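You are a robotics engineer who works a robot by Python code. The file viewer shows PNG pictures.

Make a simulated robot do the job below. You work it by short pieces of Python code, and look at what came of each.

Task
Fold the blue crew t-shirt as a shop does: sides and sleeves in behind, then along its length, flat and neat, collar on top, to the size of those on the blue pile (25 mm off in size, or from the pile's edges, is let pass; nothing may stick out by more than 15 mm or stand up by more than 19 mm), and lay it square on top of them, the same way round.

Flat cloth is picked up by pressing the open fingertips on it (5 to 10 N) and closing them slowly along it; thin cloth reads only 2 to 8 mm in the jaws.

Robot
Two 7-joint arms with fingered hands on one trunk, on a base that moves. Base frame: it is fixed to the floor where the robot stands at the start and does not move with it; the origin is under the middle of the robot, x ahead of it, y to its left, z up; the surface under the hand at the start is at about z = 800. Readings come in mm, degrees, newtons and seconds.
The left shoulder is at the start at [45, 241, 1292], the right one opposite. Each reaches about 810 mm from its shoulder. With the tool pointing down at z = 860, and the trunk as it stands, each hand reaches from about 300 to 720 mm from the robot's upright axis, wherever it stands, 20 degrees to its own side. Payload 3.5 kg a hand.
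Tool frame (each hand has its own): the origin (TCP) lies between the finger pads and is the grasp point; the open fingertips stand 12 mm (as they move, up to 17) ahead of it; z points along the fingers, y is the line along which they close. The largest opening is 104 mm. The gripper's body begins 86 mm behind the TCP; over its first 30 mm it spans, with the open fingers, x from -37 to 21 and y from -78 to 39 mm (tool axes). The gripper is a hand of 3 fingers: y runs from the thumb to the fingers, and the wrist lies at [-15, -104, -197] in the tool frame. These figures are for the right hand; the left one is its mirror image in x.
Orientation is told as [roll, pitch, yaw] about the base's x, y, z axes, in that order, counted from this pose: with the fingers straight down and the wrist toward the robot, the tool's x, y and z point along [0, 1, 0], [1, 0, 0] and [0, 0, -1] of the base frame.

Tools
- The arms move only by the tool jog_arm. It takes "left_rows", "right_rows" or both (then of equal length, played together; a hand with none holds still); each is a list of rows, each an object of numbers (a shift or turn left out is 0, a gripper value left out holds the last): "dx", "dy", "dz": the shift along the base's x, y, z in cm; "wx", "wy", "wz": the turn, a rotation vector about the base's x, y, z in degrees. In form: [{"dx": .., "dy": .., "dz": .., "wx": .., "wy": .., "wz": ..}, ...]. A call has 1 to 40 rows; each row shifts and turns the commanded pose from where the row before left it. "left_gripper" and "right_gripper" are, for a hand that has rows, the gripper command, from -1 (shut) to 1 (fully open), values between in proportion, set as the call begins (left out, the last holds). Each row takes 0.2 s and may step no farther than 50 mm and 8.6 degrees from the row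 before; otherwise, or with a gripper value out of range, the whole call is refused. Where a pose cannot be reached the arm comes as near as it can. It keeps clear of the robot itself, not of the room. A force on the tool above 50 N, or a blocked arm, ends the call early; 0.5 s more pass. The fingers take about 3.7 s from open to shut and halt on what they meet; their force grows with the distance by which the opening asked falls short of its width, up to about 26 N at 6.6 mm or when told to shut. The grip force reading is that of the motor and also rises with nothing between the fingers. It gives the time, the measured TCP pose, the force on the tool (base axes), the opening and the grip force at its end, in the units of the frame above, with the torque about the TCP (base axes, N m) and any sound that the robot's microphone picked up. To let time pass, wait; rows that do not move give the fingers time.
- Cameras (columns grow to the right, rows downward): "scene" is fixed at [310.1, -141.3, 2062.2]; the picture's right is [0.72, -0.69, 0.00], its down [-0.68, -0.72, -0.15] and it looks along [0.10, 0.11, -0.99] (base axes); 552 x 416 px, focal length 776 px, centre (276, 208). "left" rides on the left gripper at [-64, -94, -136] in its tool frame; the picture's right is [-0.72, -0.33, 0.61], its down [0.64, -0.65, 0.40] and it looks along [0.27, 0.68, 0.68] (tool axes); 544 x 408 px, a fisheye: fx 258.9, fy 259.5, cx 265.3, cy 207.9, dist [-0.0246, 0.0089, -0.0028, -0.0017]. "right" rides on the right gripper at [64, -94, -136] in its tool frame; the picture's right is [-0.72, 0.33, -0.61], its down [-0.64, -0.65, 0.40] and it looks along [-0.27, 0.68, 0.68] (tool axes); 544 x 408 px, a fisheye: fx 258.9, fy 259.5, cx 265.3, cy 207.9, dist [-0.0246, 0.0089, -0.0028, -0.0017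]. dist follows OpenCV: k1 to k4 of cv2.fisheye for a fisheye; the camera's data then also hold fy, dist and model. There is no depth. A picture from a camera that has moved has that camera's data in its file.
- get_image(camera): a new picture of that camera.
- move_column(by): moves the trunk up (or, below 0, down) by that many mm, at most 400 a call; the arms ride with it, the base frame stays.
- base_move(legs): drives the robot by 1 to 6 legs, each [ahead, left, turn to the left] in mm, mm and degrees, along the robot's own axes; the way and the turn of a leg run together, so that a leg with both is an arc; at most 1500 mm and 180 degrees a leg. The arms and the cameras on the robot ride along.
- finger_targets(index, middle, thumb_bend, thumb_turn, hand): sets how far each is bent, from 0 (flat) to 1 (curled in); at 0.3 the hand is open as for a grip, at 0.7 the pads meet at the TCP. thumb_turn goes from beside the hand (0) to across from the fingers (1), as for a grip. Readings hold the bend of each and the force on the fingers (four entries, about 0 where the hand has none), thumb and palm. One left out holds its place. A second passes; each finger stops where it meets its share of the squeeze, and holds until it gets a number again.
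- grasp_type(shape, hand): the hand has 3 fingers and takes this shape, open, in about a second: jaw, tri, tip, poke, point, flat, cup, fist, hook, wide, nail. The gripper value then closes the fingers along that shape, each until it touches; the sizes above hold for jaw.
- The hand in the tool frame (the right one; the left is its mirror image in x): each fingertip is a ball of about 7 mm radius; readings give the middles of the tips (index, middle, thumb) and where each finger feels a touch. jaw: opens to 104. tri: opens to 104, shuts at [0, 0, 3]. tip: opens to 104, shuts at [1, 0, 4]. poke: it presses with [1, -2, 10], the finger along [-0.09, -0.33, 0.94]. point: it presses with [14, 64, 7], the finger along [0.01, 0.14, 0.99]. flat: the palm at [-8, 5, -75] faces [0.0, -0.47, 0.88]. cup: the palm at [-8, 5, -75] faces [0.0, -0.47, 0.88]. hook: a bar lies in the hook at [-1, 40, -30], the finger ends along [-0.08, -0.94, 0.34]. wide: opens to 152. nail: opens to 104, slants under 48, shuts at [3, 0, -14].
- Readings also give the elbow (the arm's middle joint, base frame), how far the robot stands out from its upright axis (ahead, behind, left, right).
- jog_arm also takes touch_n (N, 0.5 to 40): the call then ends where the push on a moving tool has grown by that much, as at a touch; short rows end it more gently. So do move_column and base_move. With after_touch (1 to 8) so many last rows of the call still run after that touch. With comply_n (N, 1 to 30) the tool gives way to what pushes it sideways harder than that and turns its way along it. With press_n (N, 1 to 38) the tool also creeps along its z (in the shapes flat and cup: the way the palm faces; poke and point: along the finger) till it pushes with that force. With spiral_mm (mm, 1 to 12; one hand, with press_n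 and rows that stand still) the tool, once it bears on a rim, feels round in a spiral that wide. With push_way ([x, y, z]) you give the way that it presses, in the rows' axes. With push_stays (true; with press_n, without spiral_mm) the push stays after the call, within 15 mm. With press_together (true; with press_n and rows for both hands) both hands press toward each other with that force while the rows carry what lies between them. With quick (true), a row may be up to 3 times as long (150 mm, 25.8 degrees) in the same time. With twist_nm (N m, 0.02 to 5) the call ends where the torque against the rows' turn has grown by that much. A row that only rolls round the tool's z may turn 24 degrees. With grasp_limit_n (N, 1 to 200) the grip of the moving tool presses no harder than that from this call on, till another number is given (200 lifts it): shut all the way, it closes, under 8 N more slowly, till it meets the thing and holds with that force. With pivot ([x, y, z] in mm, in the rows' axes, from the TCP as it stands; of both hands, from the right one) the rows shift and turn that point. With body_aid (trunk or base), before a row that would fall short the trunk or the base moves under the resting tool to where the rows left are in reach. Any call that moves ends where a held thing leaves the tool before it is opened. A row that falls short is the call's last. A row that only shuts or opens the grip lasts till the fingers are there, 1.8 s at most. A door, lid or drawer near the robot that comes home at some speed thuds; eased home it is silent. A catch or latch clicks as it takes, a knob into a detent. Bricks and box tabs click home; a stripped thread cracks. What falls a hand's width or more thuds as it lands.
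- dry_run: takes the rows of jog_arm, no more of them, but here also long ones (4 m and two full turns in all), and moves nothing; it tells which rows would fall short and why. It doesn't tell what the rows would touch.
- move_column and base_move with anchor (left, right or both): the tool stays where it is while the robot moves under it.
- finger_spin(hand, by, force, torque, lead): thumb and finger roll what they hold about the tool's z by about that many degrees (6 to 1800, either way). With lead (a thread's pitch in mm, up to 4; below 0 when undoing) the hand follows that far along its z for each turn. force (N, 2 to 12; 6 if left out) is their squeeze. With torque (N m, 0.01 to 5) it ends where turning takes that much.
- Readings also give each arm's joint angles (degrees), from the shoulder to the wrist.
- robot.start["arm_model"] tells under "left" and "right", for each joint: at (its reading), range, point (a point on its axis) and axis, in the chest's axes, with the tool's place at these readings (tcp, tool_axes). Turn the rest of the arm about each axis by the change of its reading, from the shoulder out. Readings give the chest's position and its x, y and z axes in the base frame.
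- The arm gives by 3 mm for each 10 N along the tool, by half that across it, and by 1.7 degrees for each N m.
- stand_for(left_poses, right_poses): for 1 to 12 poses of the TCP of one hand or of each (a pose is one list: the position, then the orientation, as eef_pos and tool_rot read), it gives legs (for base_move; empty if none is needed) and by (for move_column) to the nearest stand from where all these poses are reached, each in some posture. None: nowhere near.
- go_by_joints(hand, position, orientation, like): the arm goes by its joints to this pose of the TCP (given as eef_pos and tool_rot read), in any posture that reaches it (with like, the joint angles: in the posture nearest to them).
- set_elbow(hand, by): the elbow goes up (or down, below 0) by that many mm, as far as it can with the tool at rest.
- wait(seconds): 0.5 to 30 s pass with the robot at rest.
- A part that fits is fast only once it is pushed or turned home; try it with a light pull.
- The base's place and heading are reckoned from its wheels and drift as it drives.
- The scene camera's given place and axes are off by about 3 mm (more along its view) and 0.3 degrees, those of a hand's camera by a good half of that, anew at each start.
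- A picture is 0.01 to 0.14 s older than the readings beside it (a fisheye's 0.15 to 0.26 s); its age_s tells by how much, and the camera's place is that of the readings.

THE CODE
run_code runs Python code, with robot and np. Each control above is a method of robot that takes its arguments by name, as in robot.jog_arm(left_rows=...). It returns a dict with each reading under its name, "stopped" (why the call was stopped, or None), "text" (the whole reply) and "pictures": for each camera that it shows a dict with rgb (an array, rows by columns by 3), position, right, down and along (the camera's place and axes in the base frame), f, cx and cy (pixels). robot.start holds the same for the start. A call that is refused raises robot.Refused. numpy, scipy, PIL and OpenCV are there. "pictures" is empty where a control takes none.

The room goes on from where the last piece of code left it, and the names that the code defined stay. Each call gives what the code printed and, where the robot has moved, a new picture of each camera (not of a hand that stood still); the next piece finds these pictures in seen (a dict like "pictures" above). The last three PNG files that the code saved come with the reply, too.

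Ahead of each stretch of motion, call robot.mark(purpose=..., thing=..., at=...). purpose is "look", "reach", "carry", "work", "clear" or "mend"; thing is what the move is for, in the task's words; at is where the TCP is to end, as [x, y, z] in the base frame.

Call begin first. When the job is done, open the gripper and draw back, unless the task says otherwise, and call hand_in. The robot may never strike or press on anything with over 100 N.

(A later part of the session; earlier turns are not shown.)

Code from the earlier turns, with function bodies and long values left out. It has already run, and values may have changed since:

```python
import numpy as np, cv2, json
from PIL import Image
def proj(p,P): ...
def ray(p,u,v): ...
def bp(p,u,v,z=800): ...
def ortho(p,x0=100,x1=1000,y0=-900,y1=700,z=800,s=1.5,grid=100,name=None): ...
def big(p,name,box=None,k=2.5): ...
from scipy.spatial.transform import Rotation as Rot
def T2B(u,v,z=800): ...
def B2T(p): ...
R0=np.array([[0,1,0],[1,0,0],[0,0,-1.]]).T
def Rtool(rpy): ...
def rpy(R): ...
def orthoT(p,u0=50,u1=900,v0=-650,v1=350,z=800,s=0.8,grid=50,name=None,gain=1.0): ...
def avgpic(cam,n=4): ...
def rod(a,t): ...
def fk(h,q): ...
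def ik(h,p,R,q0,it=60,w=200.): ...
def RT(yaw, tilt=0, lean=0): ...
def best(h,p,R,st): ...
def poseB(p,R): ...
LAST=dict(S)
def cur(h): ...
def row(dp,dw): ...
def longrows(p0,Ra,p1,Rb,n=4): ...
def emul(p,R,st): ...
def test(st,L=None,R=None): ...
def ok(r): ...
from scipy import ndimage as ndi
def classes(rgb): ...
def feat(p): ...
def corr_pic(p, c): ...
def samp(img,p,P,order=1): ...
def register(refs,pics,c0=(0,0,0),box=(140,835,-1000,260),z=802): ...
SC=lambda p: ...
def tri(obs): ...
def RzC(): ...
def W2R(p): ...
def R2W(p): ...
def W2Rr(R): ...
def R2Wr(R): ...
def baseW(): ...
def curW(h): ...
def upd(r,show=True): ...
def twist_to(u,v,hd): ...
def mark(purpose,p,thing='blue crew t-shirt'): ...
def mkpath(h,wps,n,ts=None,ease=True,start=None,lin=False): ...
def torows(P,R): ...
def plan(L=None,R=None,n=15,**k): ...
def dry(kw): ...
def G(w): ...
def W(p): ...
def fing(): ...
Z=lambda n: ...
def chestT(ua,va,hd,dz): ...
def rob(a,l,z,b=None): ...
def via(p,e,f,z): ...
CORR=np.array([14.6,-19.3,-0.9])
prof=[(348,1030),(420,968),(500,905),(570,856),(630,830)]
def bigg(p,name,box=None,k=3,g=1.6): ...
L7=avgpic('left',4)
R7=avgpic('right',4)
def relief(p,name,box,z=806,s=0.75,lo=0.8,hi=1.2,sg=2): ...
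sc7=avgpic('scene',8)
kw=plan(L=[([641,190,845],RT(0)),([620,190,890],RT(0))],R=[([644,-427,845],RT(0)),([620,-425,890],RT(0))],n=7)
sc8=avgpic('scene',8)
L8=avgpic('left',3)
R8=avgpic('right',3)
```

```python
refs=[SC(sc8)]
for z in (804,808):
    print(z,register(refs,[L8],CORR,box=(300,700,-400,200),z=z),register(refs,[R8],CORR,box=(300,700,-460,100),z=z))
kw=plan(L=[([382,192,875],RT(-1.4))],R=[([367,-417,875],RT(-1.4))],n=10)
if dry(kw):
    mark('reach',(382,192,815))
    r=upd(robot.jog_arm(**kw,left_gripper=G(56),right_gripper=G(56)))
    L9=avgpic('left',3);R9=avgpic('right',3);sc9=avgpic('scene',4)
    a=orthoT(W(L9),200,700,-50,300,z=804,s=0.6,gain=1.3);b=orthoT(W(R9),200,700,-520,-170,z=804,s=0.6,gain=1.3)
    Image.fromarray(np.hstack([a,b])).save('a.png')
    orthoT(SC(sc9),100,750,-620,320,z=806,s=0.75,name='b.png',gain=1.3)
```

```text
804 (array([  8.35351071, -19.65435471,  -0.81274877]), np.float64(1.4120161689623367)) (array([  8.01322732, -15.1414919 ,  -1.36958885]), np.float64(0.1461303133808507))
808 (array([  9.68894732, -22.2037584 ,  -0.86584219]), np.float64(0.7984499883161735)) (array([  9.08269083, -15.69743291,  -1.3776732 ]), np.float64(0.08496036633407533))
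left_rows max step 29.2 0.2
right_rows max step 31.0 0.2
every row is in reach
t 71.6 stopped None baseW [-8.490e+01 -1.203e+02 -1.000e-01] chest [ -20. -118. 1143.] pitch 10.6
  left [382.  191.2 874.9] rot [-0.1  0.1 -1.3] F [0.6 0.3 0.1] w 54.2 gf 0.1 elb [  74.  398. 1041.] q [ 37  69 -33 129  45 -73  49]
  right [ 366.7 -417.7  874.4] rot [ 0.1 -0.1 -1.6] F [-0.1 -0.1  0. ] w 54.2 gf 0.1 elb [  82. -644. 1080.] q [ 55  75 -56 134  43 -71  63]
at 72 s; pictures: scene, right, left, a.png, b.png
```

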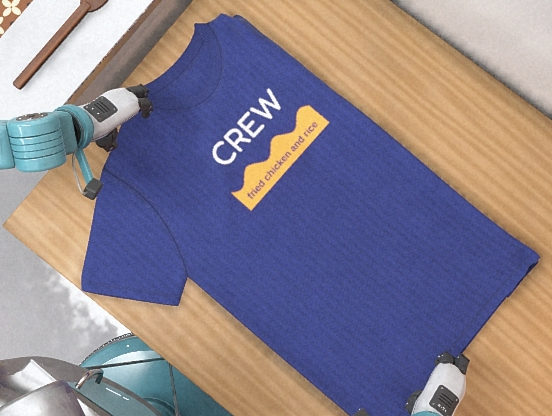

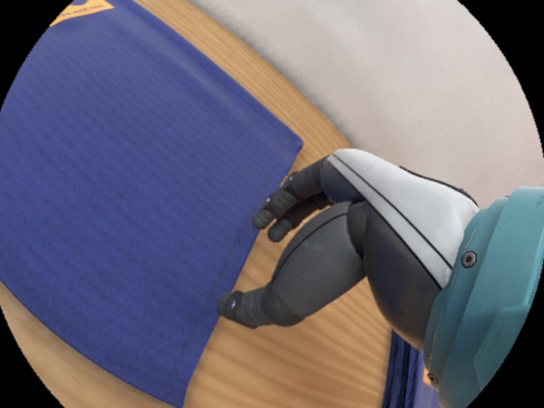

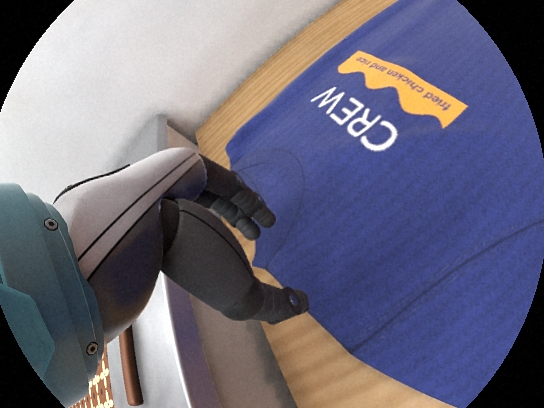

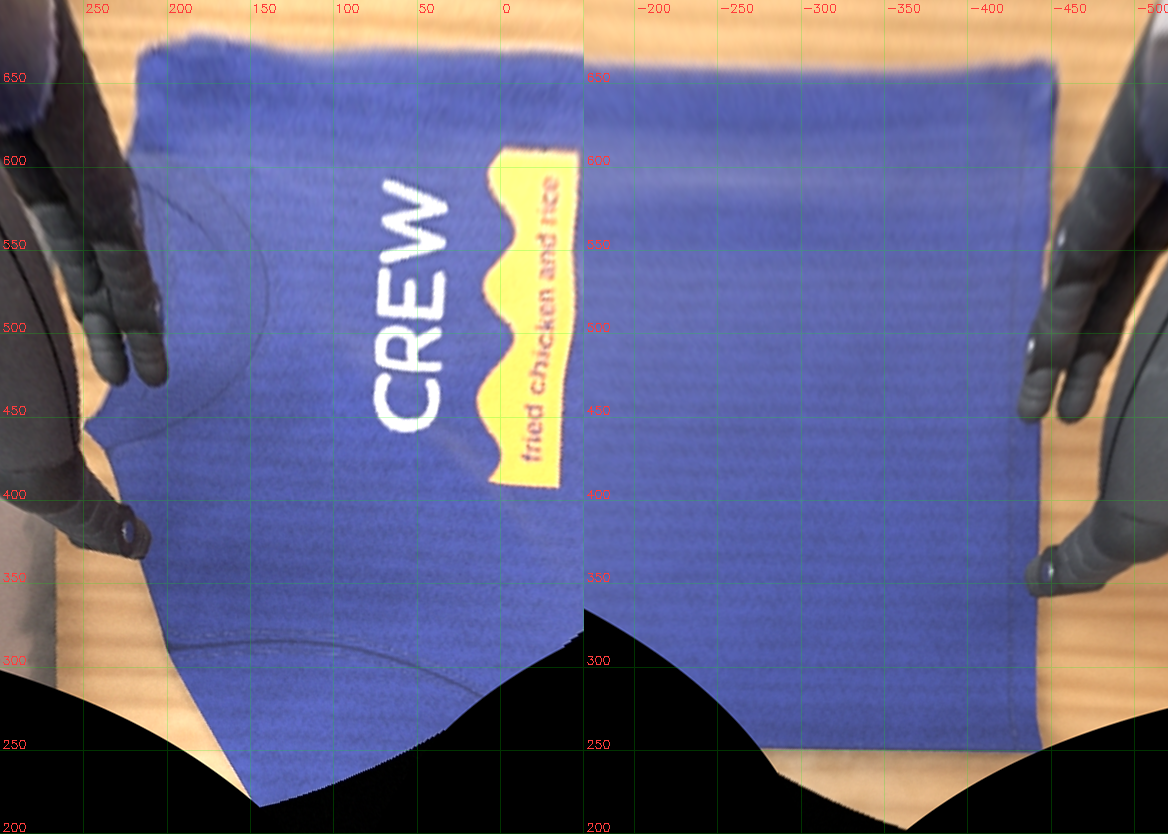

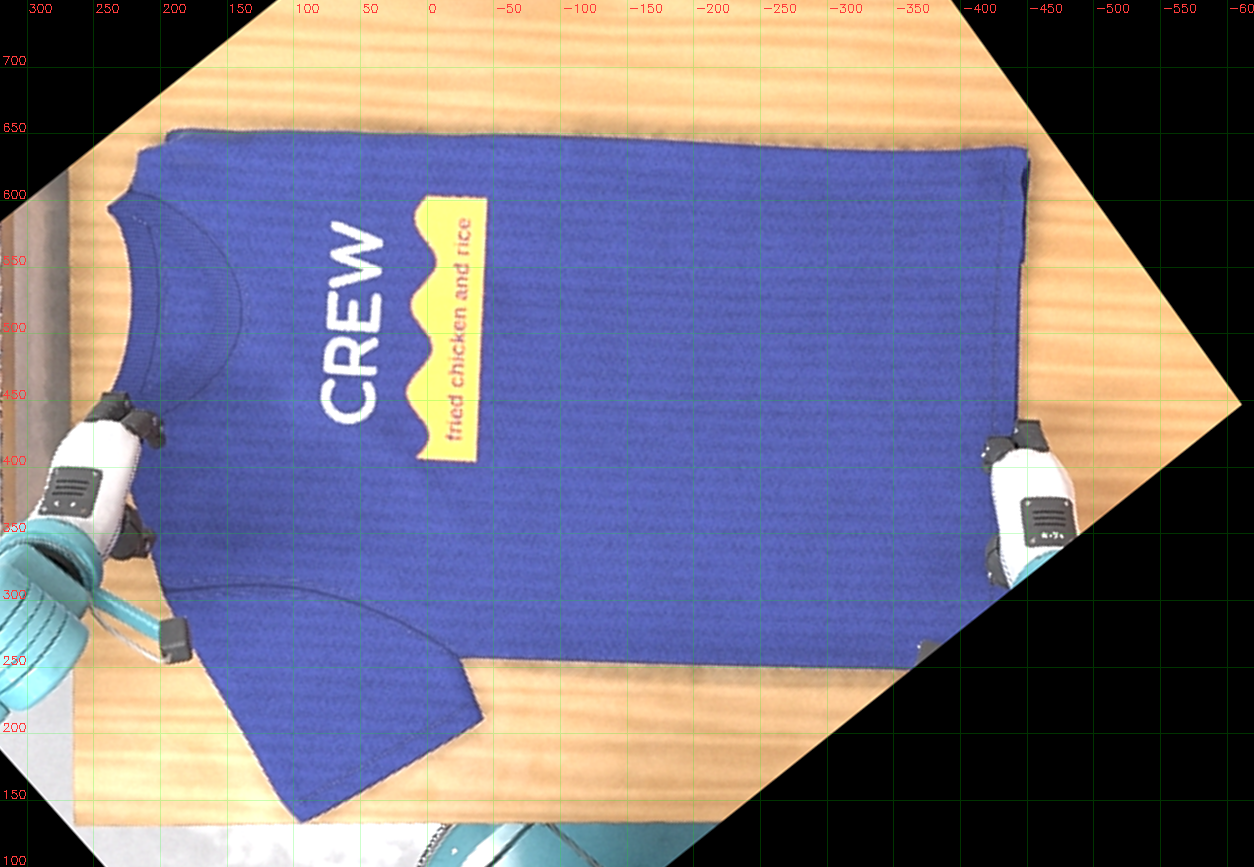

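```python
kw=plan(L=[([386,193,820],RT(-1.4))],R=[([371,-419,820],RT(-1.4))],n=5)
r=upd(robot.jog_arm(**kw))
r=upd(robot.jog_arm(left_rows=Z(7),right_rows=Z(7),press_n=7))
if min(LAST['left_contact_force'][2],LAST['right_contact_force'][2])>5:
    mark('work',(386,193,813))
    r=upd(robot.jog_arm(left_rows=Z(12),right_rows=Z(12),press_n=7,left_gripper=-1,right_gripper=-1));fing()
    orthoT(SC(avgpic('scene',2)),100,750,-620,320,z=806,s=0.75,name='b.png',gain=1.3)
```

```text
left_rows max step 14.1 0.0
right_rows max step 13.9 0.1
t 73.0 stopped None baseW [-8.490e+01 -1.203e+02 -1.000e-01] chest [ -21. -118. 1143.] pitch 10.6
  left [386.3 194.3 819.4] rot [ 0.2 -0.2 -1.3] F [-0.  -0.1  0.8] w 54.2 gf 0.1 elb [  68.  392. 1020.] q [ 31  66 -36 125  37 -66  50]
  right [ 370.9 -418.5  820.1] rot [ 0.1  0.  -1.5] F [0.  0.2 0.3] w 54.2 gf 0.1 elb [  82. -639. 1058.] q [ 48  72 -59 129  34 -65  65]
t 74.9 stopped None baseW [-8.490e+01 -1.203e+02 -1.000e-01] chest [ -21. -118. 1143.] pitch 10.5
  left [386.3 193.6 812.9] rot [ 0.2 -0.5 -1.4] F [0.6 0.8 7. ] w 55.9 gf 0.0 elb [  67.  390. 1016.] q [ 31  66 -37 124  35 -65  50]
  right [ 371.6 -418.5  813.4] rot [ 0.1 -0.2 -1.6] F [-1.6 -0.1  8.6] w 57.1 gf 0.2 elb [  83. -637. 1054.] q [ 48  72 -59 128  32 -64  65]
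t 79.9 stopped None baseW [-8.490e+01 -1.203e+02 -1.000e-01] chest [ -21. -118. 1143.] pitch 10.5
  left [386.8 193.5 813.3] rot [ 0.2 -0.5 -1.4] F [0.3 0.6 8. ] w 0.0 gf 25.9 elb [  68.  390. 1016.] q [ 31  66 -37 124  36 -65  50]
  right [ 372.  -418.9  814. ] rot [ 0.  -0.3 -1.6] F [-0.6 -0.1  6.4] w 0.0 gf 25.8 elb [  83. -637. 1055.] q [ 48  72 -59 128  32 -64  65]
  left tips [[-6.8, 3.6, 4.3], [6.5, 3.9, 4.4], [-1.3, -12.6, 3.8]] ff [0.0, 0.1, 0.0, 0.1, 0.1, 0.1] {'left_touch': [None, None, [-4.1, -42.6, 12.0]]}
  right tips [[6.3, 2.7, 4.0], [-10.7, 3.5, 4.4], [0.3, -14.5, 3.2]] ff [0.0, 0.0, 0.1, 0.1, 0.0, 0.0] {}
at 80 s; pictures: scene, right, left, b.png
```

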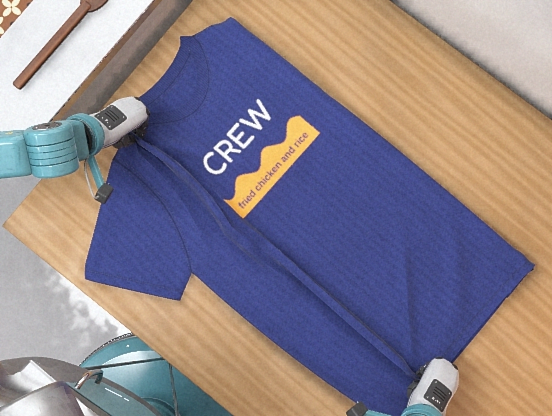

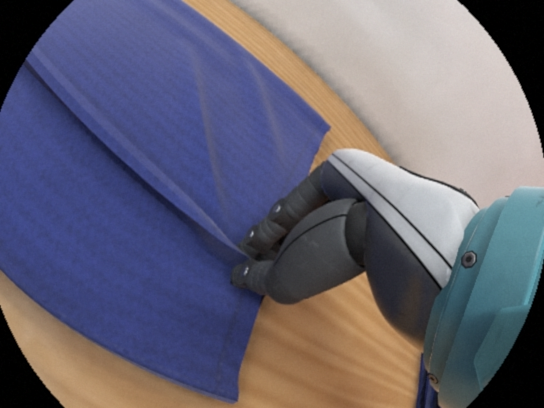

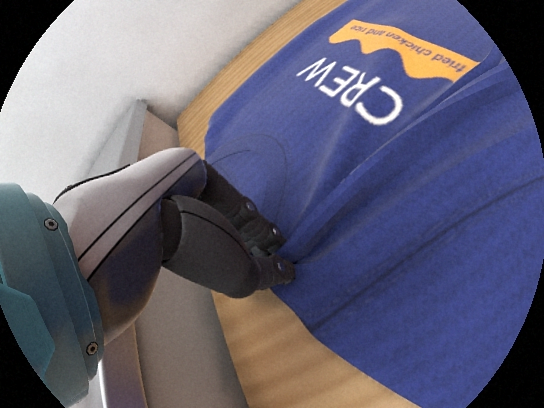

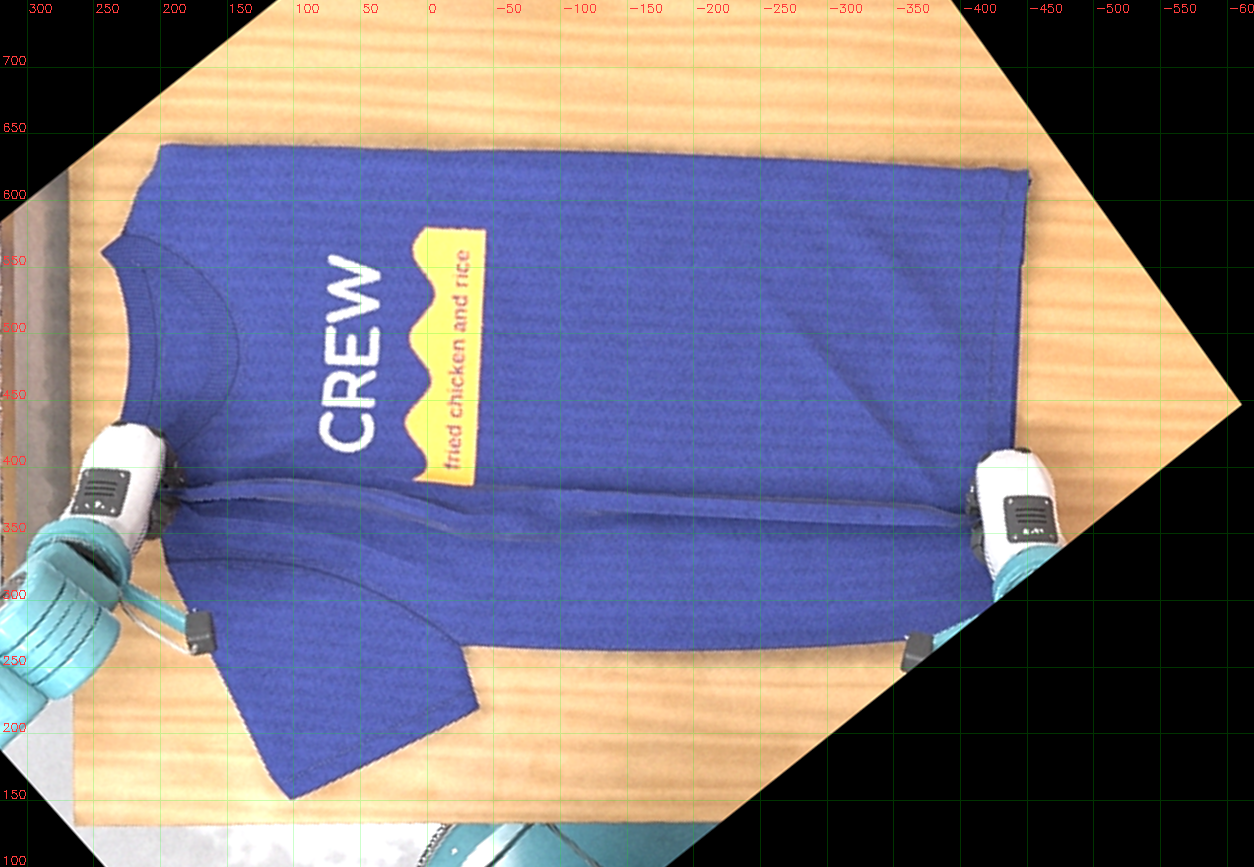

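```python
def RL(yaw,lean): return Rot.from_euler('z',yaw,degrees=True).as_matrix()@Rot.from_euler('y',-lean,degrees=True).as_matrix()@R0
def line(d,z,lean):  # d = shift from the second pinch
    return ([387+d,193.5-d*0.024,z],RL(-1.4,lean)),([372+d,-419-d*0.024,z],RL(-1.4,lean))
prof=[(12,845,2),(85,915,8),(175,1000,15),(255,1068,22)]
ws=[line(*p) for p in prof]
kw=plan(L=[w[0] for w in ws],R=[w[1] for w in ws],n=26)
if dry(kw):
    mark('work',ws[-1][0][0])
    r=upd(robot.jog_arm(**kw))
    scA=avgpic('scene',3);bigg(scA,'a.png',k=2.3,g=1.3)
    LA=avgpic('left',2);RA=avgpic('right',2);bigg(LA,'b.png',(200,100,544,408),3);bigg(RA,'c.png',(0,100,344,408),3)
```

```text
left_rows max step 15.6 1.0
right_rows max step 15.6 1.0
every row is in reach
t 85.8 stopped None baseW [-8.490e+01 -1.203e+02 -1.000e-01] chest [ -21. -118. 1144.] pitch 10.5
  left [ 641.6  187.2 1064.5] rot [  0.1 -21.7  -1.6] F [-0.  -0.2 -0.9] w 0.0 gf 25.7 elb [ 243.  284. 1069.] q [ 79  36 -36  78  38 -68  21]
  right [ 625.8 -424.6 1064.5] rot [ -0.1 -21.5  -1.1] F [ 0.2  1.5 -0.5] w 0.0 gf 25.7 elb [ 229. -550. 1092.] q [ 84  44 -50  84  42 -67  33]
at 88 s; pictures: scene, right, left, a.png, b.png, c.png
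```

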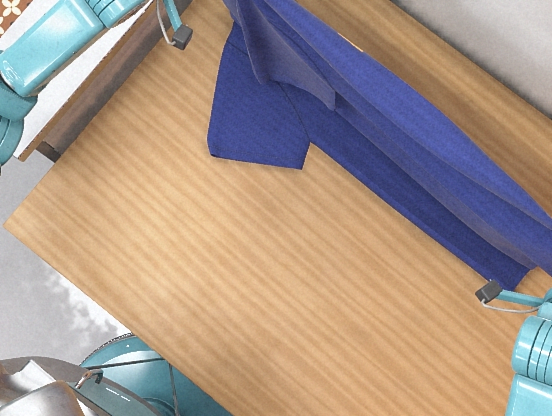

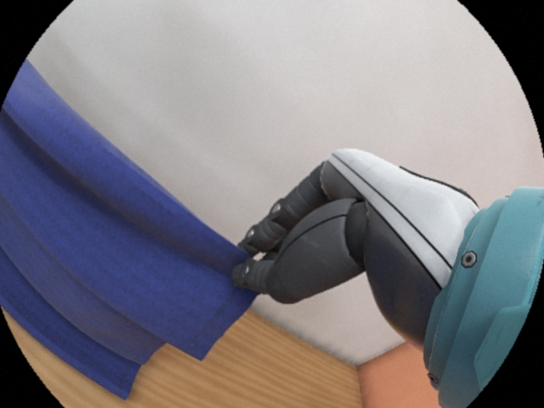

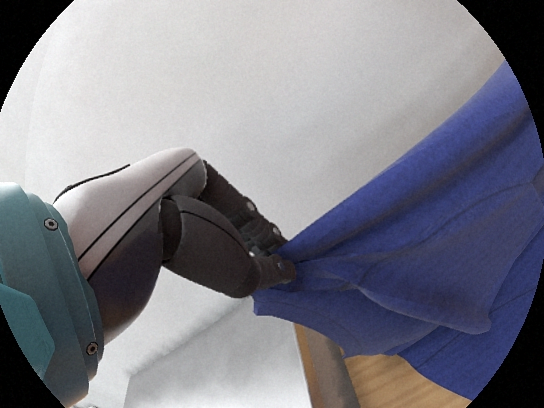

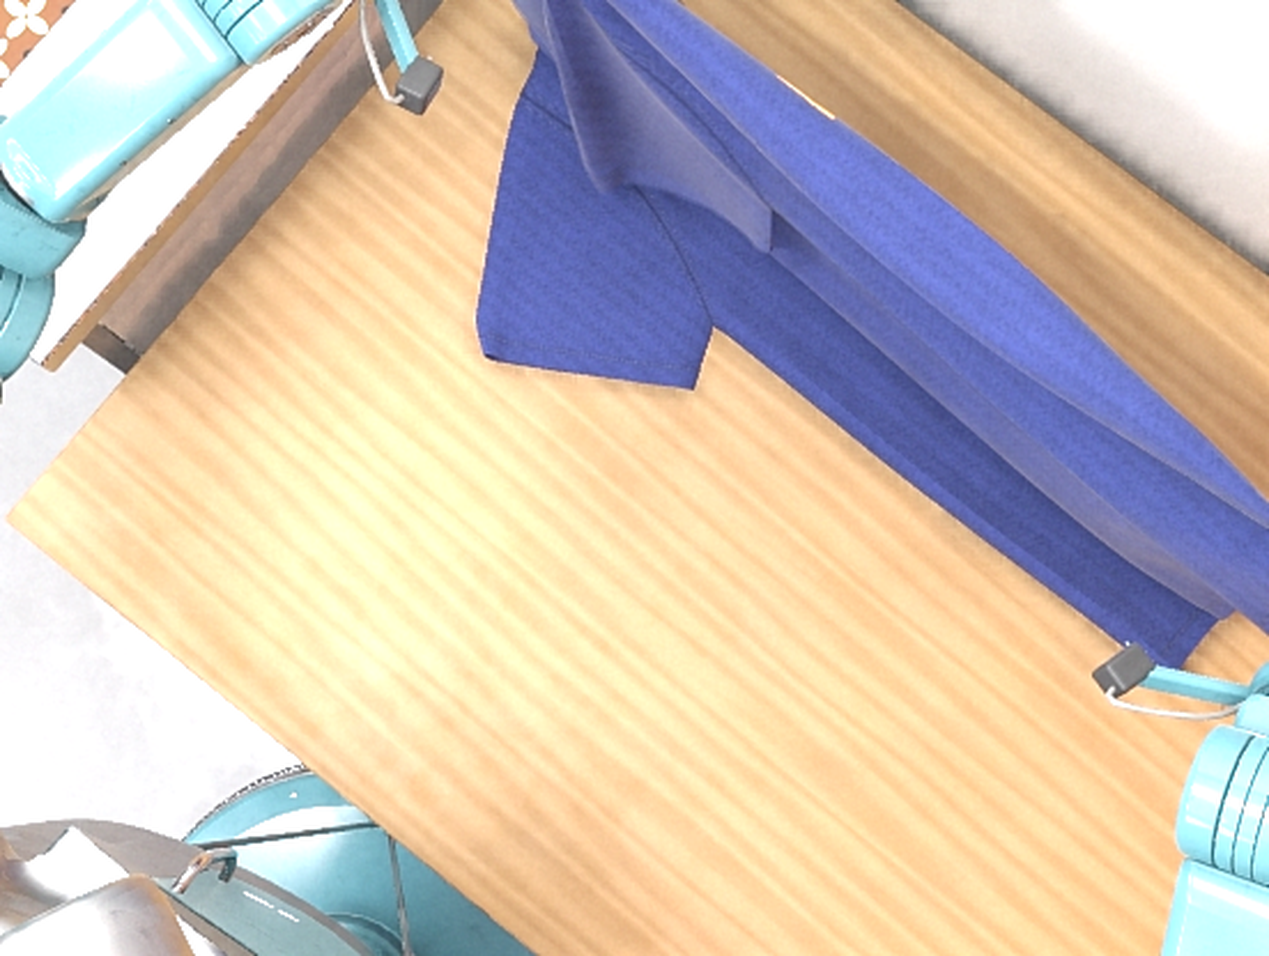

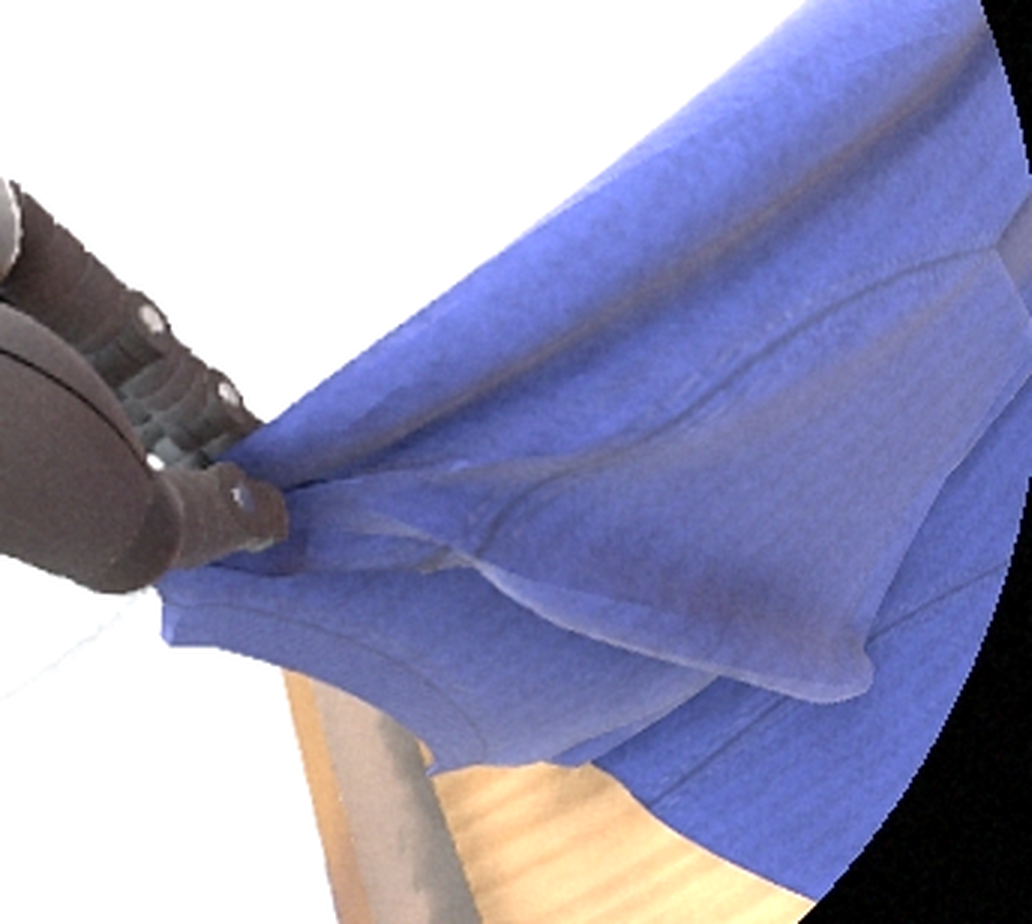

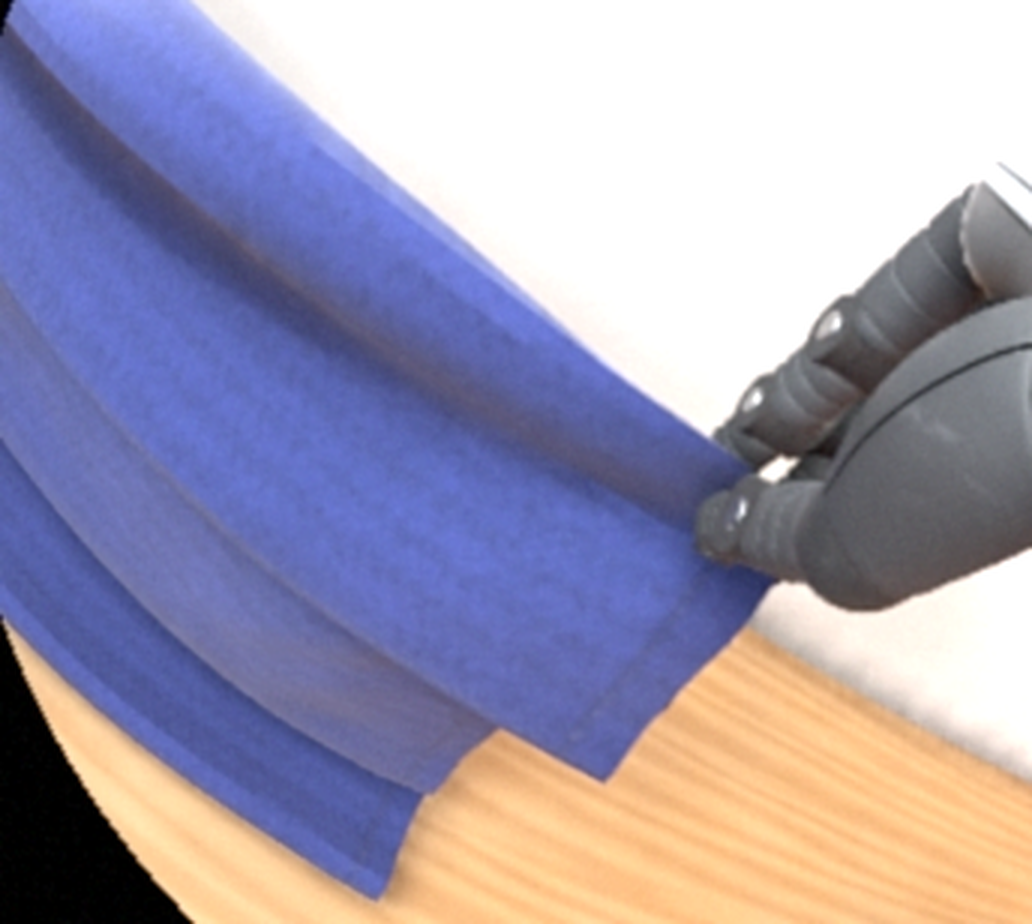

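```python
orthoT(SC(scA),300,850,-560,300,z=803,s=0.7,name='a.png',gain=1.5)
def tripx(obs):
    A=np.zeros((3,3));b=np.zeros(3)
    for p,uv in obs:
        o=np.array(p['position']);d=ray(p,*uv);M=np.eye(3)-np.outer(d,d);A+=M;b+=M@o
    X=np.linalg.solve(A,b);return B2T(X).round(1),[np.round(proj(p,X)-uv,1) for p,uv in obs]
print('sleeve2 tip',tripx([(SC(scA),(606/2.3,190/2.3)),(W(LA),(200+868/3,100+685/3))]))
print('armpit2',tripx([(SC(scA),(775/2.3,212/2.3)),(W(LA),(200+998/3,100+248/3))]))
print('flap1 corner',B2T(bp(W(RA),380/3,100+898/3,803)),B2T(bp(SC(scA),1175/2.3,675/2.3,803)))
print('hem at lift',B2T(bp(W(RA),425/3,100+795/3,806)))
```

```text
sleeve2 tip (array([581.4,  79.1, 829.2]), [array([ 0.3, -0.4]), array([0.3, 0.5])])
armpit2 (array([614.6, -38.6, 937.6]), [array([ 0.7, -1.6]), array([1.9, 1.1])])
flap1 corner [ 560.24984266 -448.51300352  803.        ] [ 561.97600217 -448.10555305  803.        ]
hem at lift [ 618.11510613 -450.23333621  806.        ]
at 88 s; pictures: a.png
```

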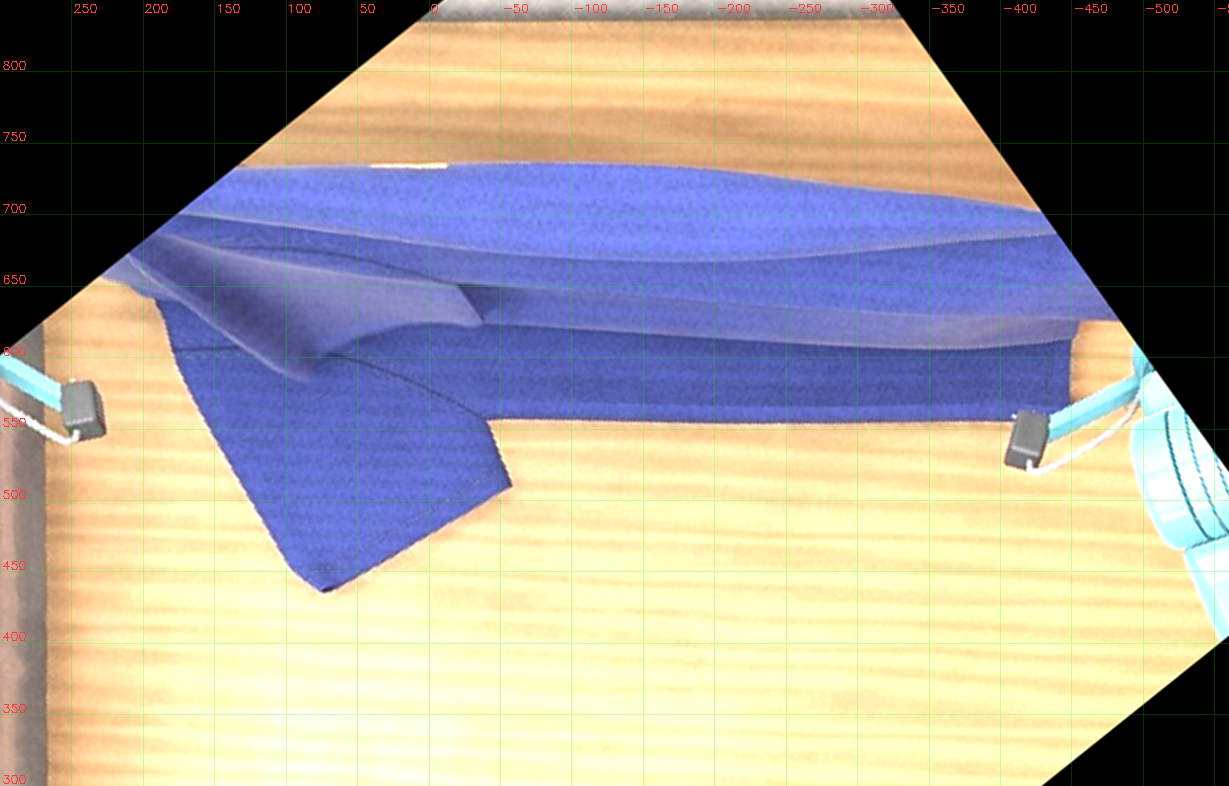

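```python
def hands(uL,uR,zL,zR,lean,vL=189,vR=-423.5):
    yaw=np.degrees(np.arctan2(uR-uL,vL-vR))
    return ([uL,vL,zL],RL(yaw,lean)),([uR,vR,zR],RL(yaw,lean))
ws=[hands(672,668,1058,1054,24),hands(690,690,1046,1040,24),hands(622,632,1017,1013,20),hands(557,568,977,975,15),hands(505,516,942,941,10)]
kw=plan(L=[w[0] for w in ws],R=[w[1] for w in ws],n=28,ts=[0,0.16,0.3,0.55,0.78,1])
if dry(kw):
    mark('work',(410,189,822))
    r=upd(robot.jog_arm(**kw))
    scB=avgpic('scene',3);orthoT(SC(scB),300,850,-560,300,z=806,s=0.7,name='a.png',gain=1.5)
    LB=avgpic('left',2);RB=avgpic('right',2);bigg(LB,'b.png',(200,100,544,408),3);bigg(RB,'c.png',(0,100,344,408),3)
```

```text
left_rows max step 14.5 0.9
right_rows max step 12.9 0.9
every row is in reach
t 93.8 stopped None baseW [-8.490e+01 -1.203e+02 -1.000e-01] chest [ -21. -118. 1144.] pitch 10.5
  left [505.1 190.1 941.9] rot [-0.1 -9.9  1.2] F [ 0.9 -0.  -0.1] w 0.0 gf 25.6 elb [ 154.  350. 1016.] q [ 55  52 -34 110  40 -77  39]
  right [ 516.5 -423.4  941.3] rot [ -0.2 -10.    1.3] F [0.2 0.8 0.1] w 0.0 gf 26.4 elb [ 160. -603. 1058.] q [ 67  58 -51 108  45 -68  43]
at 95 s; pictures: scene, right, left, a.png, b.png, c.png
```

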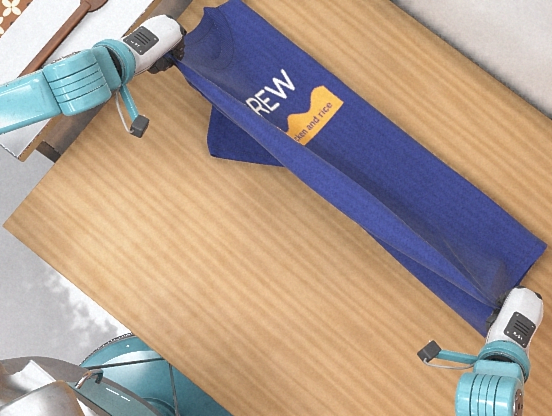

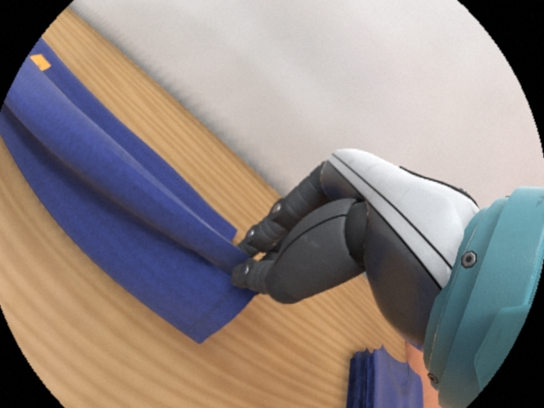

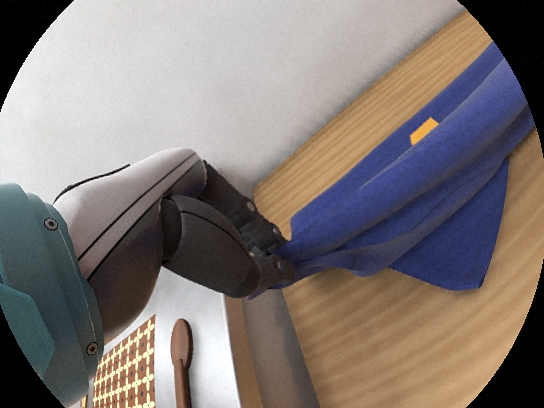

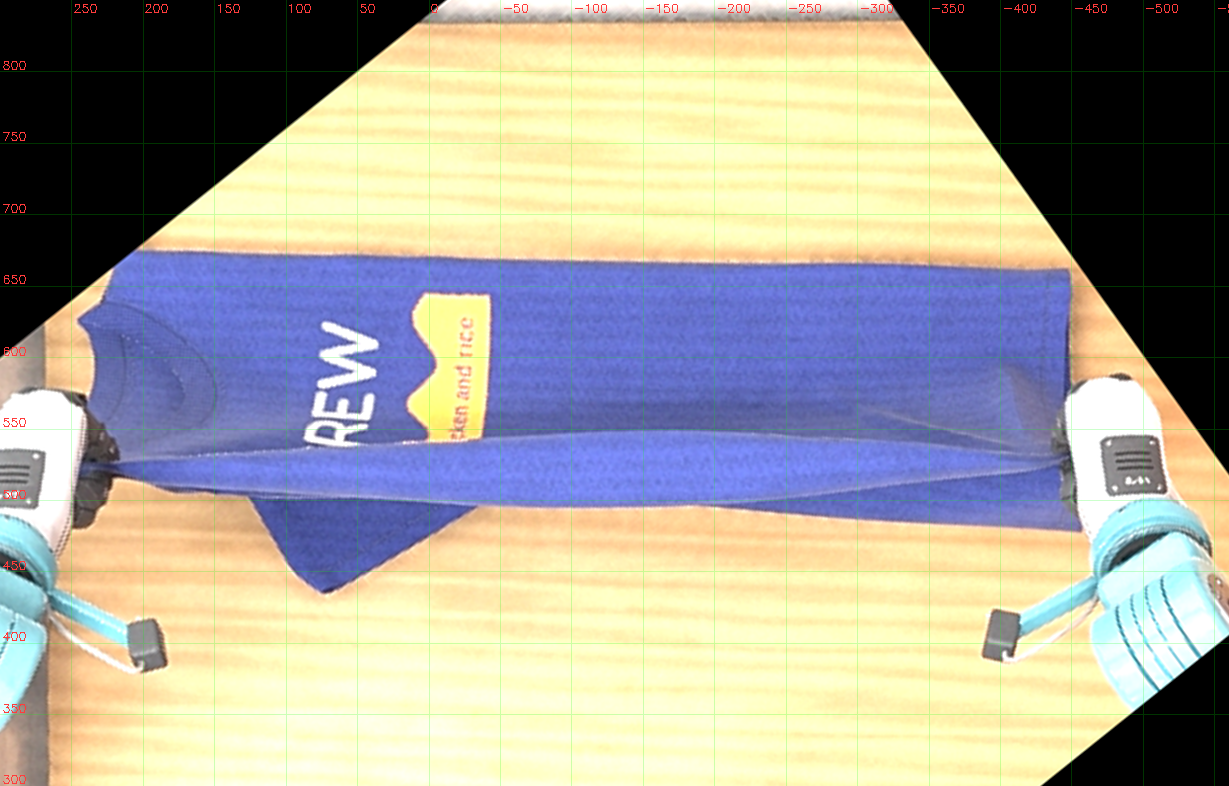

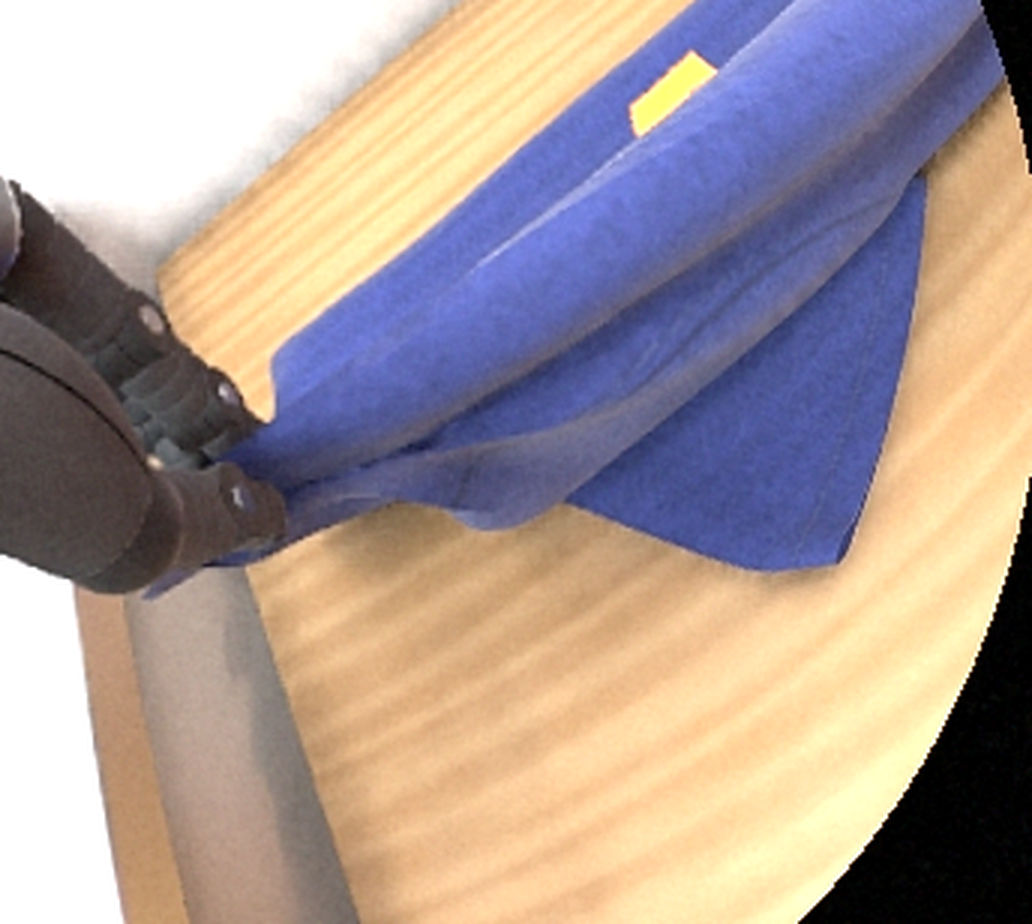

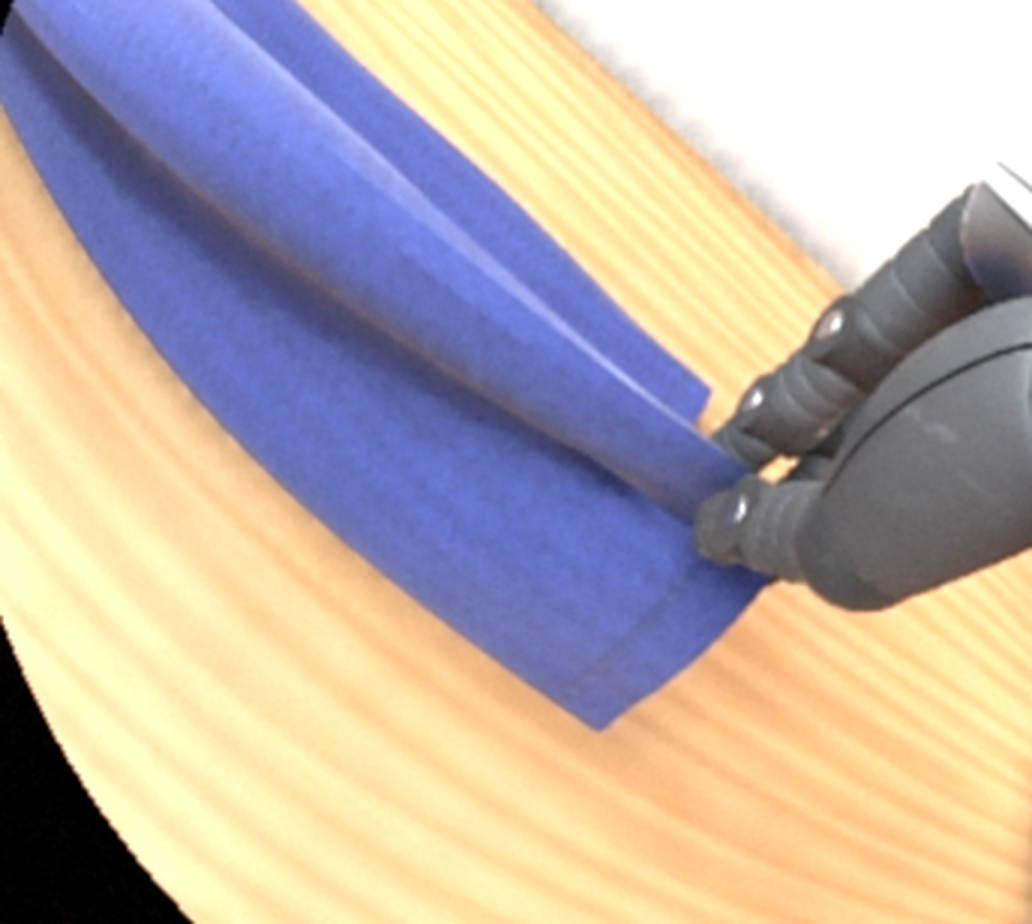

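```python
scB=avgpic('scene',6);RB=avgpic('right',3);LB=avgpic('left',3)
bigg(scB,'a.png',(380,200,552,380),6,g=1.5)
cp=proj(SC(scB),T2B(478,-456,806));print(cp)
print('flap2 corner',tripx([(SC(scB),tuple(cp)),(W(RB),(600/3,100+730/3))]))
for px in [(500,660),(400,585),(300,495),(200,395),(100,265)]:
    o=np.array(W(RB)['position']);d=ray(W(RB),px[0]/3,100+px[1]/3)
    print(px,[B2T(o+d*(z-o[2])/d[2]).round() for z in (803,815,830)])
print(B2T(W(RB)['position']),B2T(SC(scB)['position']))
orthoT(W(RB),350,750,-520,-100,z=803,s=0.5,name='b.png',gain=1.5)
```

```text
[484.36011403 337.76696077]
flap2 corner (array([ 468.3, -440.4,  874.2]), [array([-0.2, -0.7]), array([0.5, 1.2])])
(500, 660) [array([ 498., -425.,  803.]), array([ 493., -422.,  815.]), array([ 487., -418.,  830.])]
(400, 585) [array([ 498., -382.,  803.]), array([ 493., -381.,  815.]), array([ 488., -380.,  830.])]
(300, 495) [array([ 500., -336.,  803.]), array([ 495., -338.,  815.]), array([ 489., -339.,  830.])]
(200, 395) [array([ 500., -287.,  803.]), array([ 496., -290.,  815.]), array([ 490., -295.,  830.])]
(100, 265) [array([ 505., -223.,  803.]), array([ 500., -229.,  815.]), array([ 493., -237.,  830.])]
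[ 398.81071736 -361.91022195 1058.4       ] [ 285.57986228 -183.98304963 2062.2       ]
at 95 s; pictures: a.png, b.png
```

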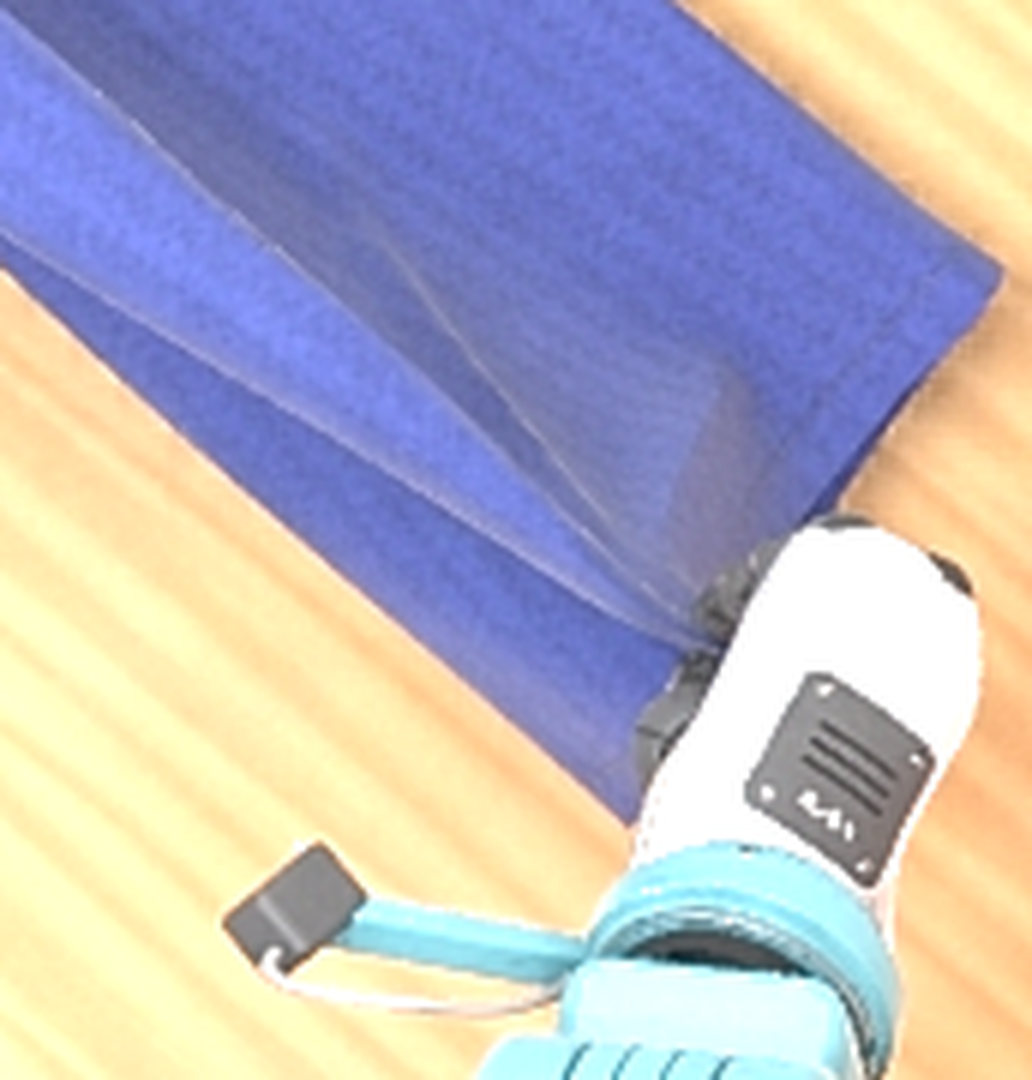

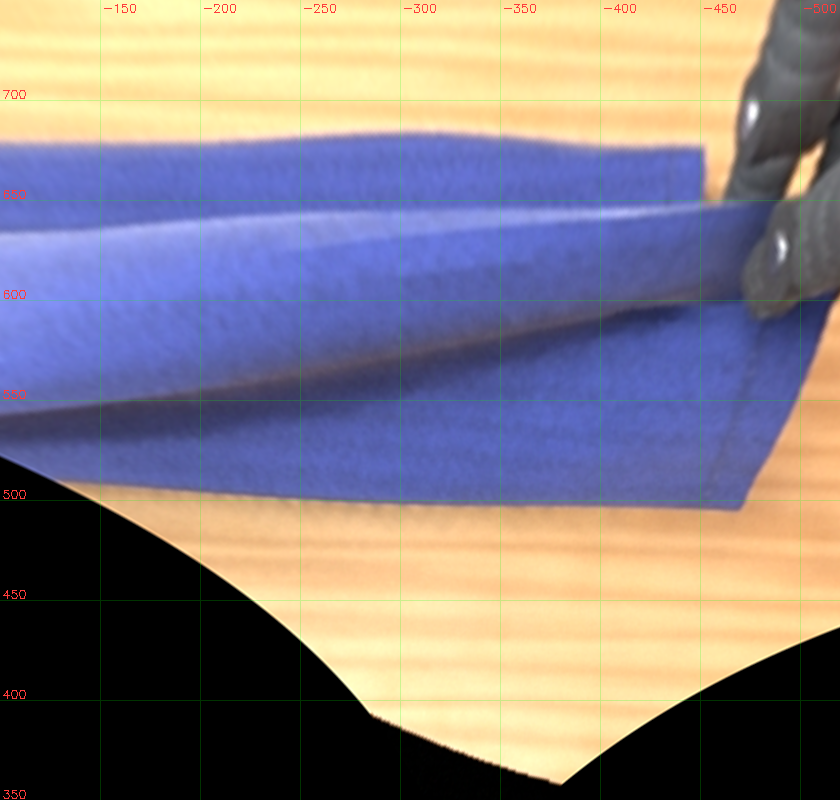

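```python
ws=[hands(482,492,924,926,24),hands(456,466,895,897,36)]
kw=plan(L=[w[0] for w in ws],R=[w[1] for w in ws],n=9,ts=[0,0.5,1])
if dry(kw):
    mark('work',(419,189,822))
    r=upd(robot.jog_arm(**kw))
    scC=avgpic('scene',3);orthoT(SC(scC),300,850,-560,300,z=806,s=0.7,name='a.png',gain=1.5)
    LC=avgpic('left',2);RC=avgpic('right',2);bigg(LC,'b.png',(200,100,544,408),3);bigg(RC,'c.png',(0,100,344,408),3)
```

```text
left_rows max step 11.0 3.9
right_rows max step 11.1 3.9
every row is in reach
t 96.8 stopped None baseW [-8.490e+01 -1.203e+02 -1.000e-01] chest [ -21. -118. 1145.] pitch 10.5
  left [456.1 188.2 895.4] rot [ -0.  -36.1   1. ] F [ 1.  -0.1  0.4] w 0.0 gf 25.5 elb [ 40. 378. 984.] q [ 16  60 -25 128  -7 -50  68]
  right [ 466.1 -423.4  896.7] rot [  0.4 -35.9   0.6] F [0.4 1.1 0.5] w 0.0 gf 26.6 elb [  67. -635. 1036.] q [ 34  70 -46 126 -10 -49  83]
at 102 s; pictures: scene, right, left, a.png, b.png, c.png
```

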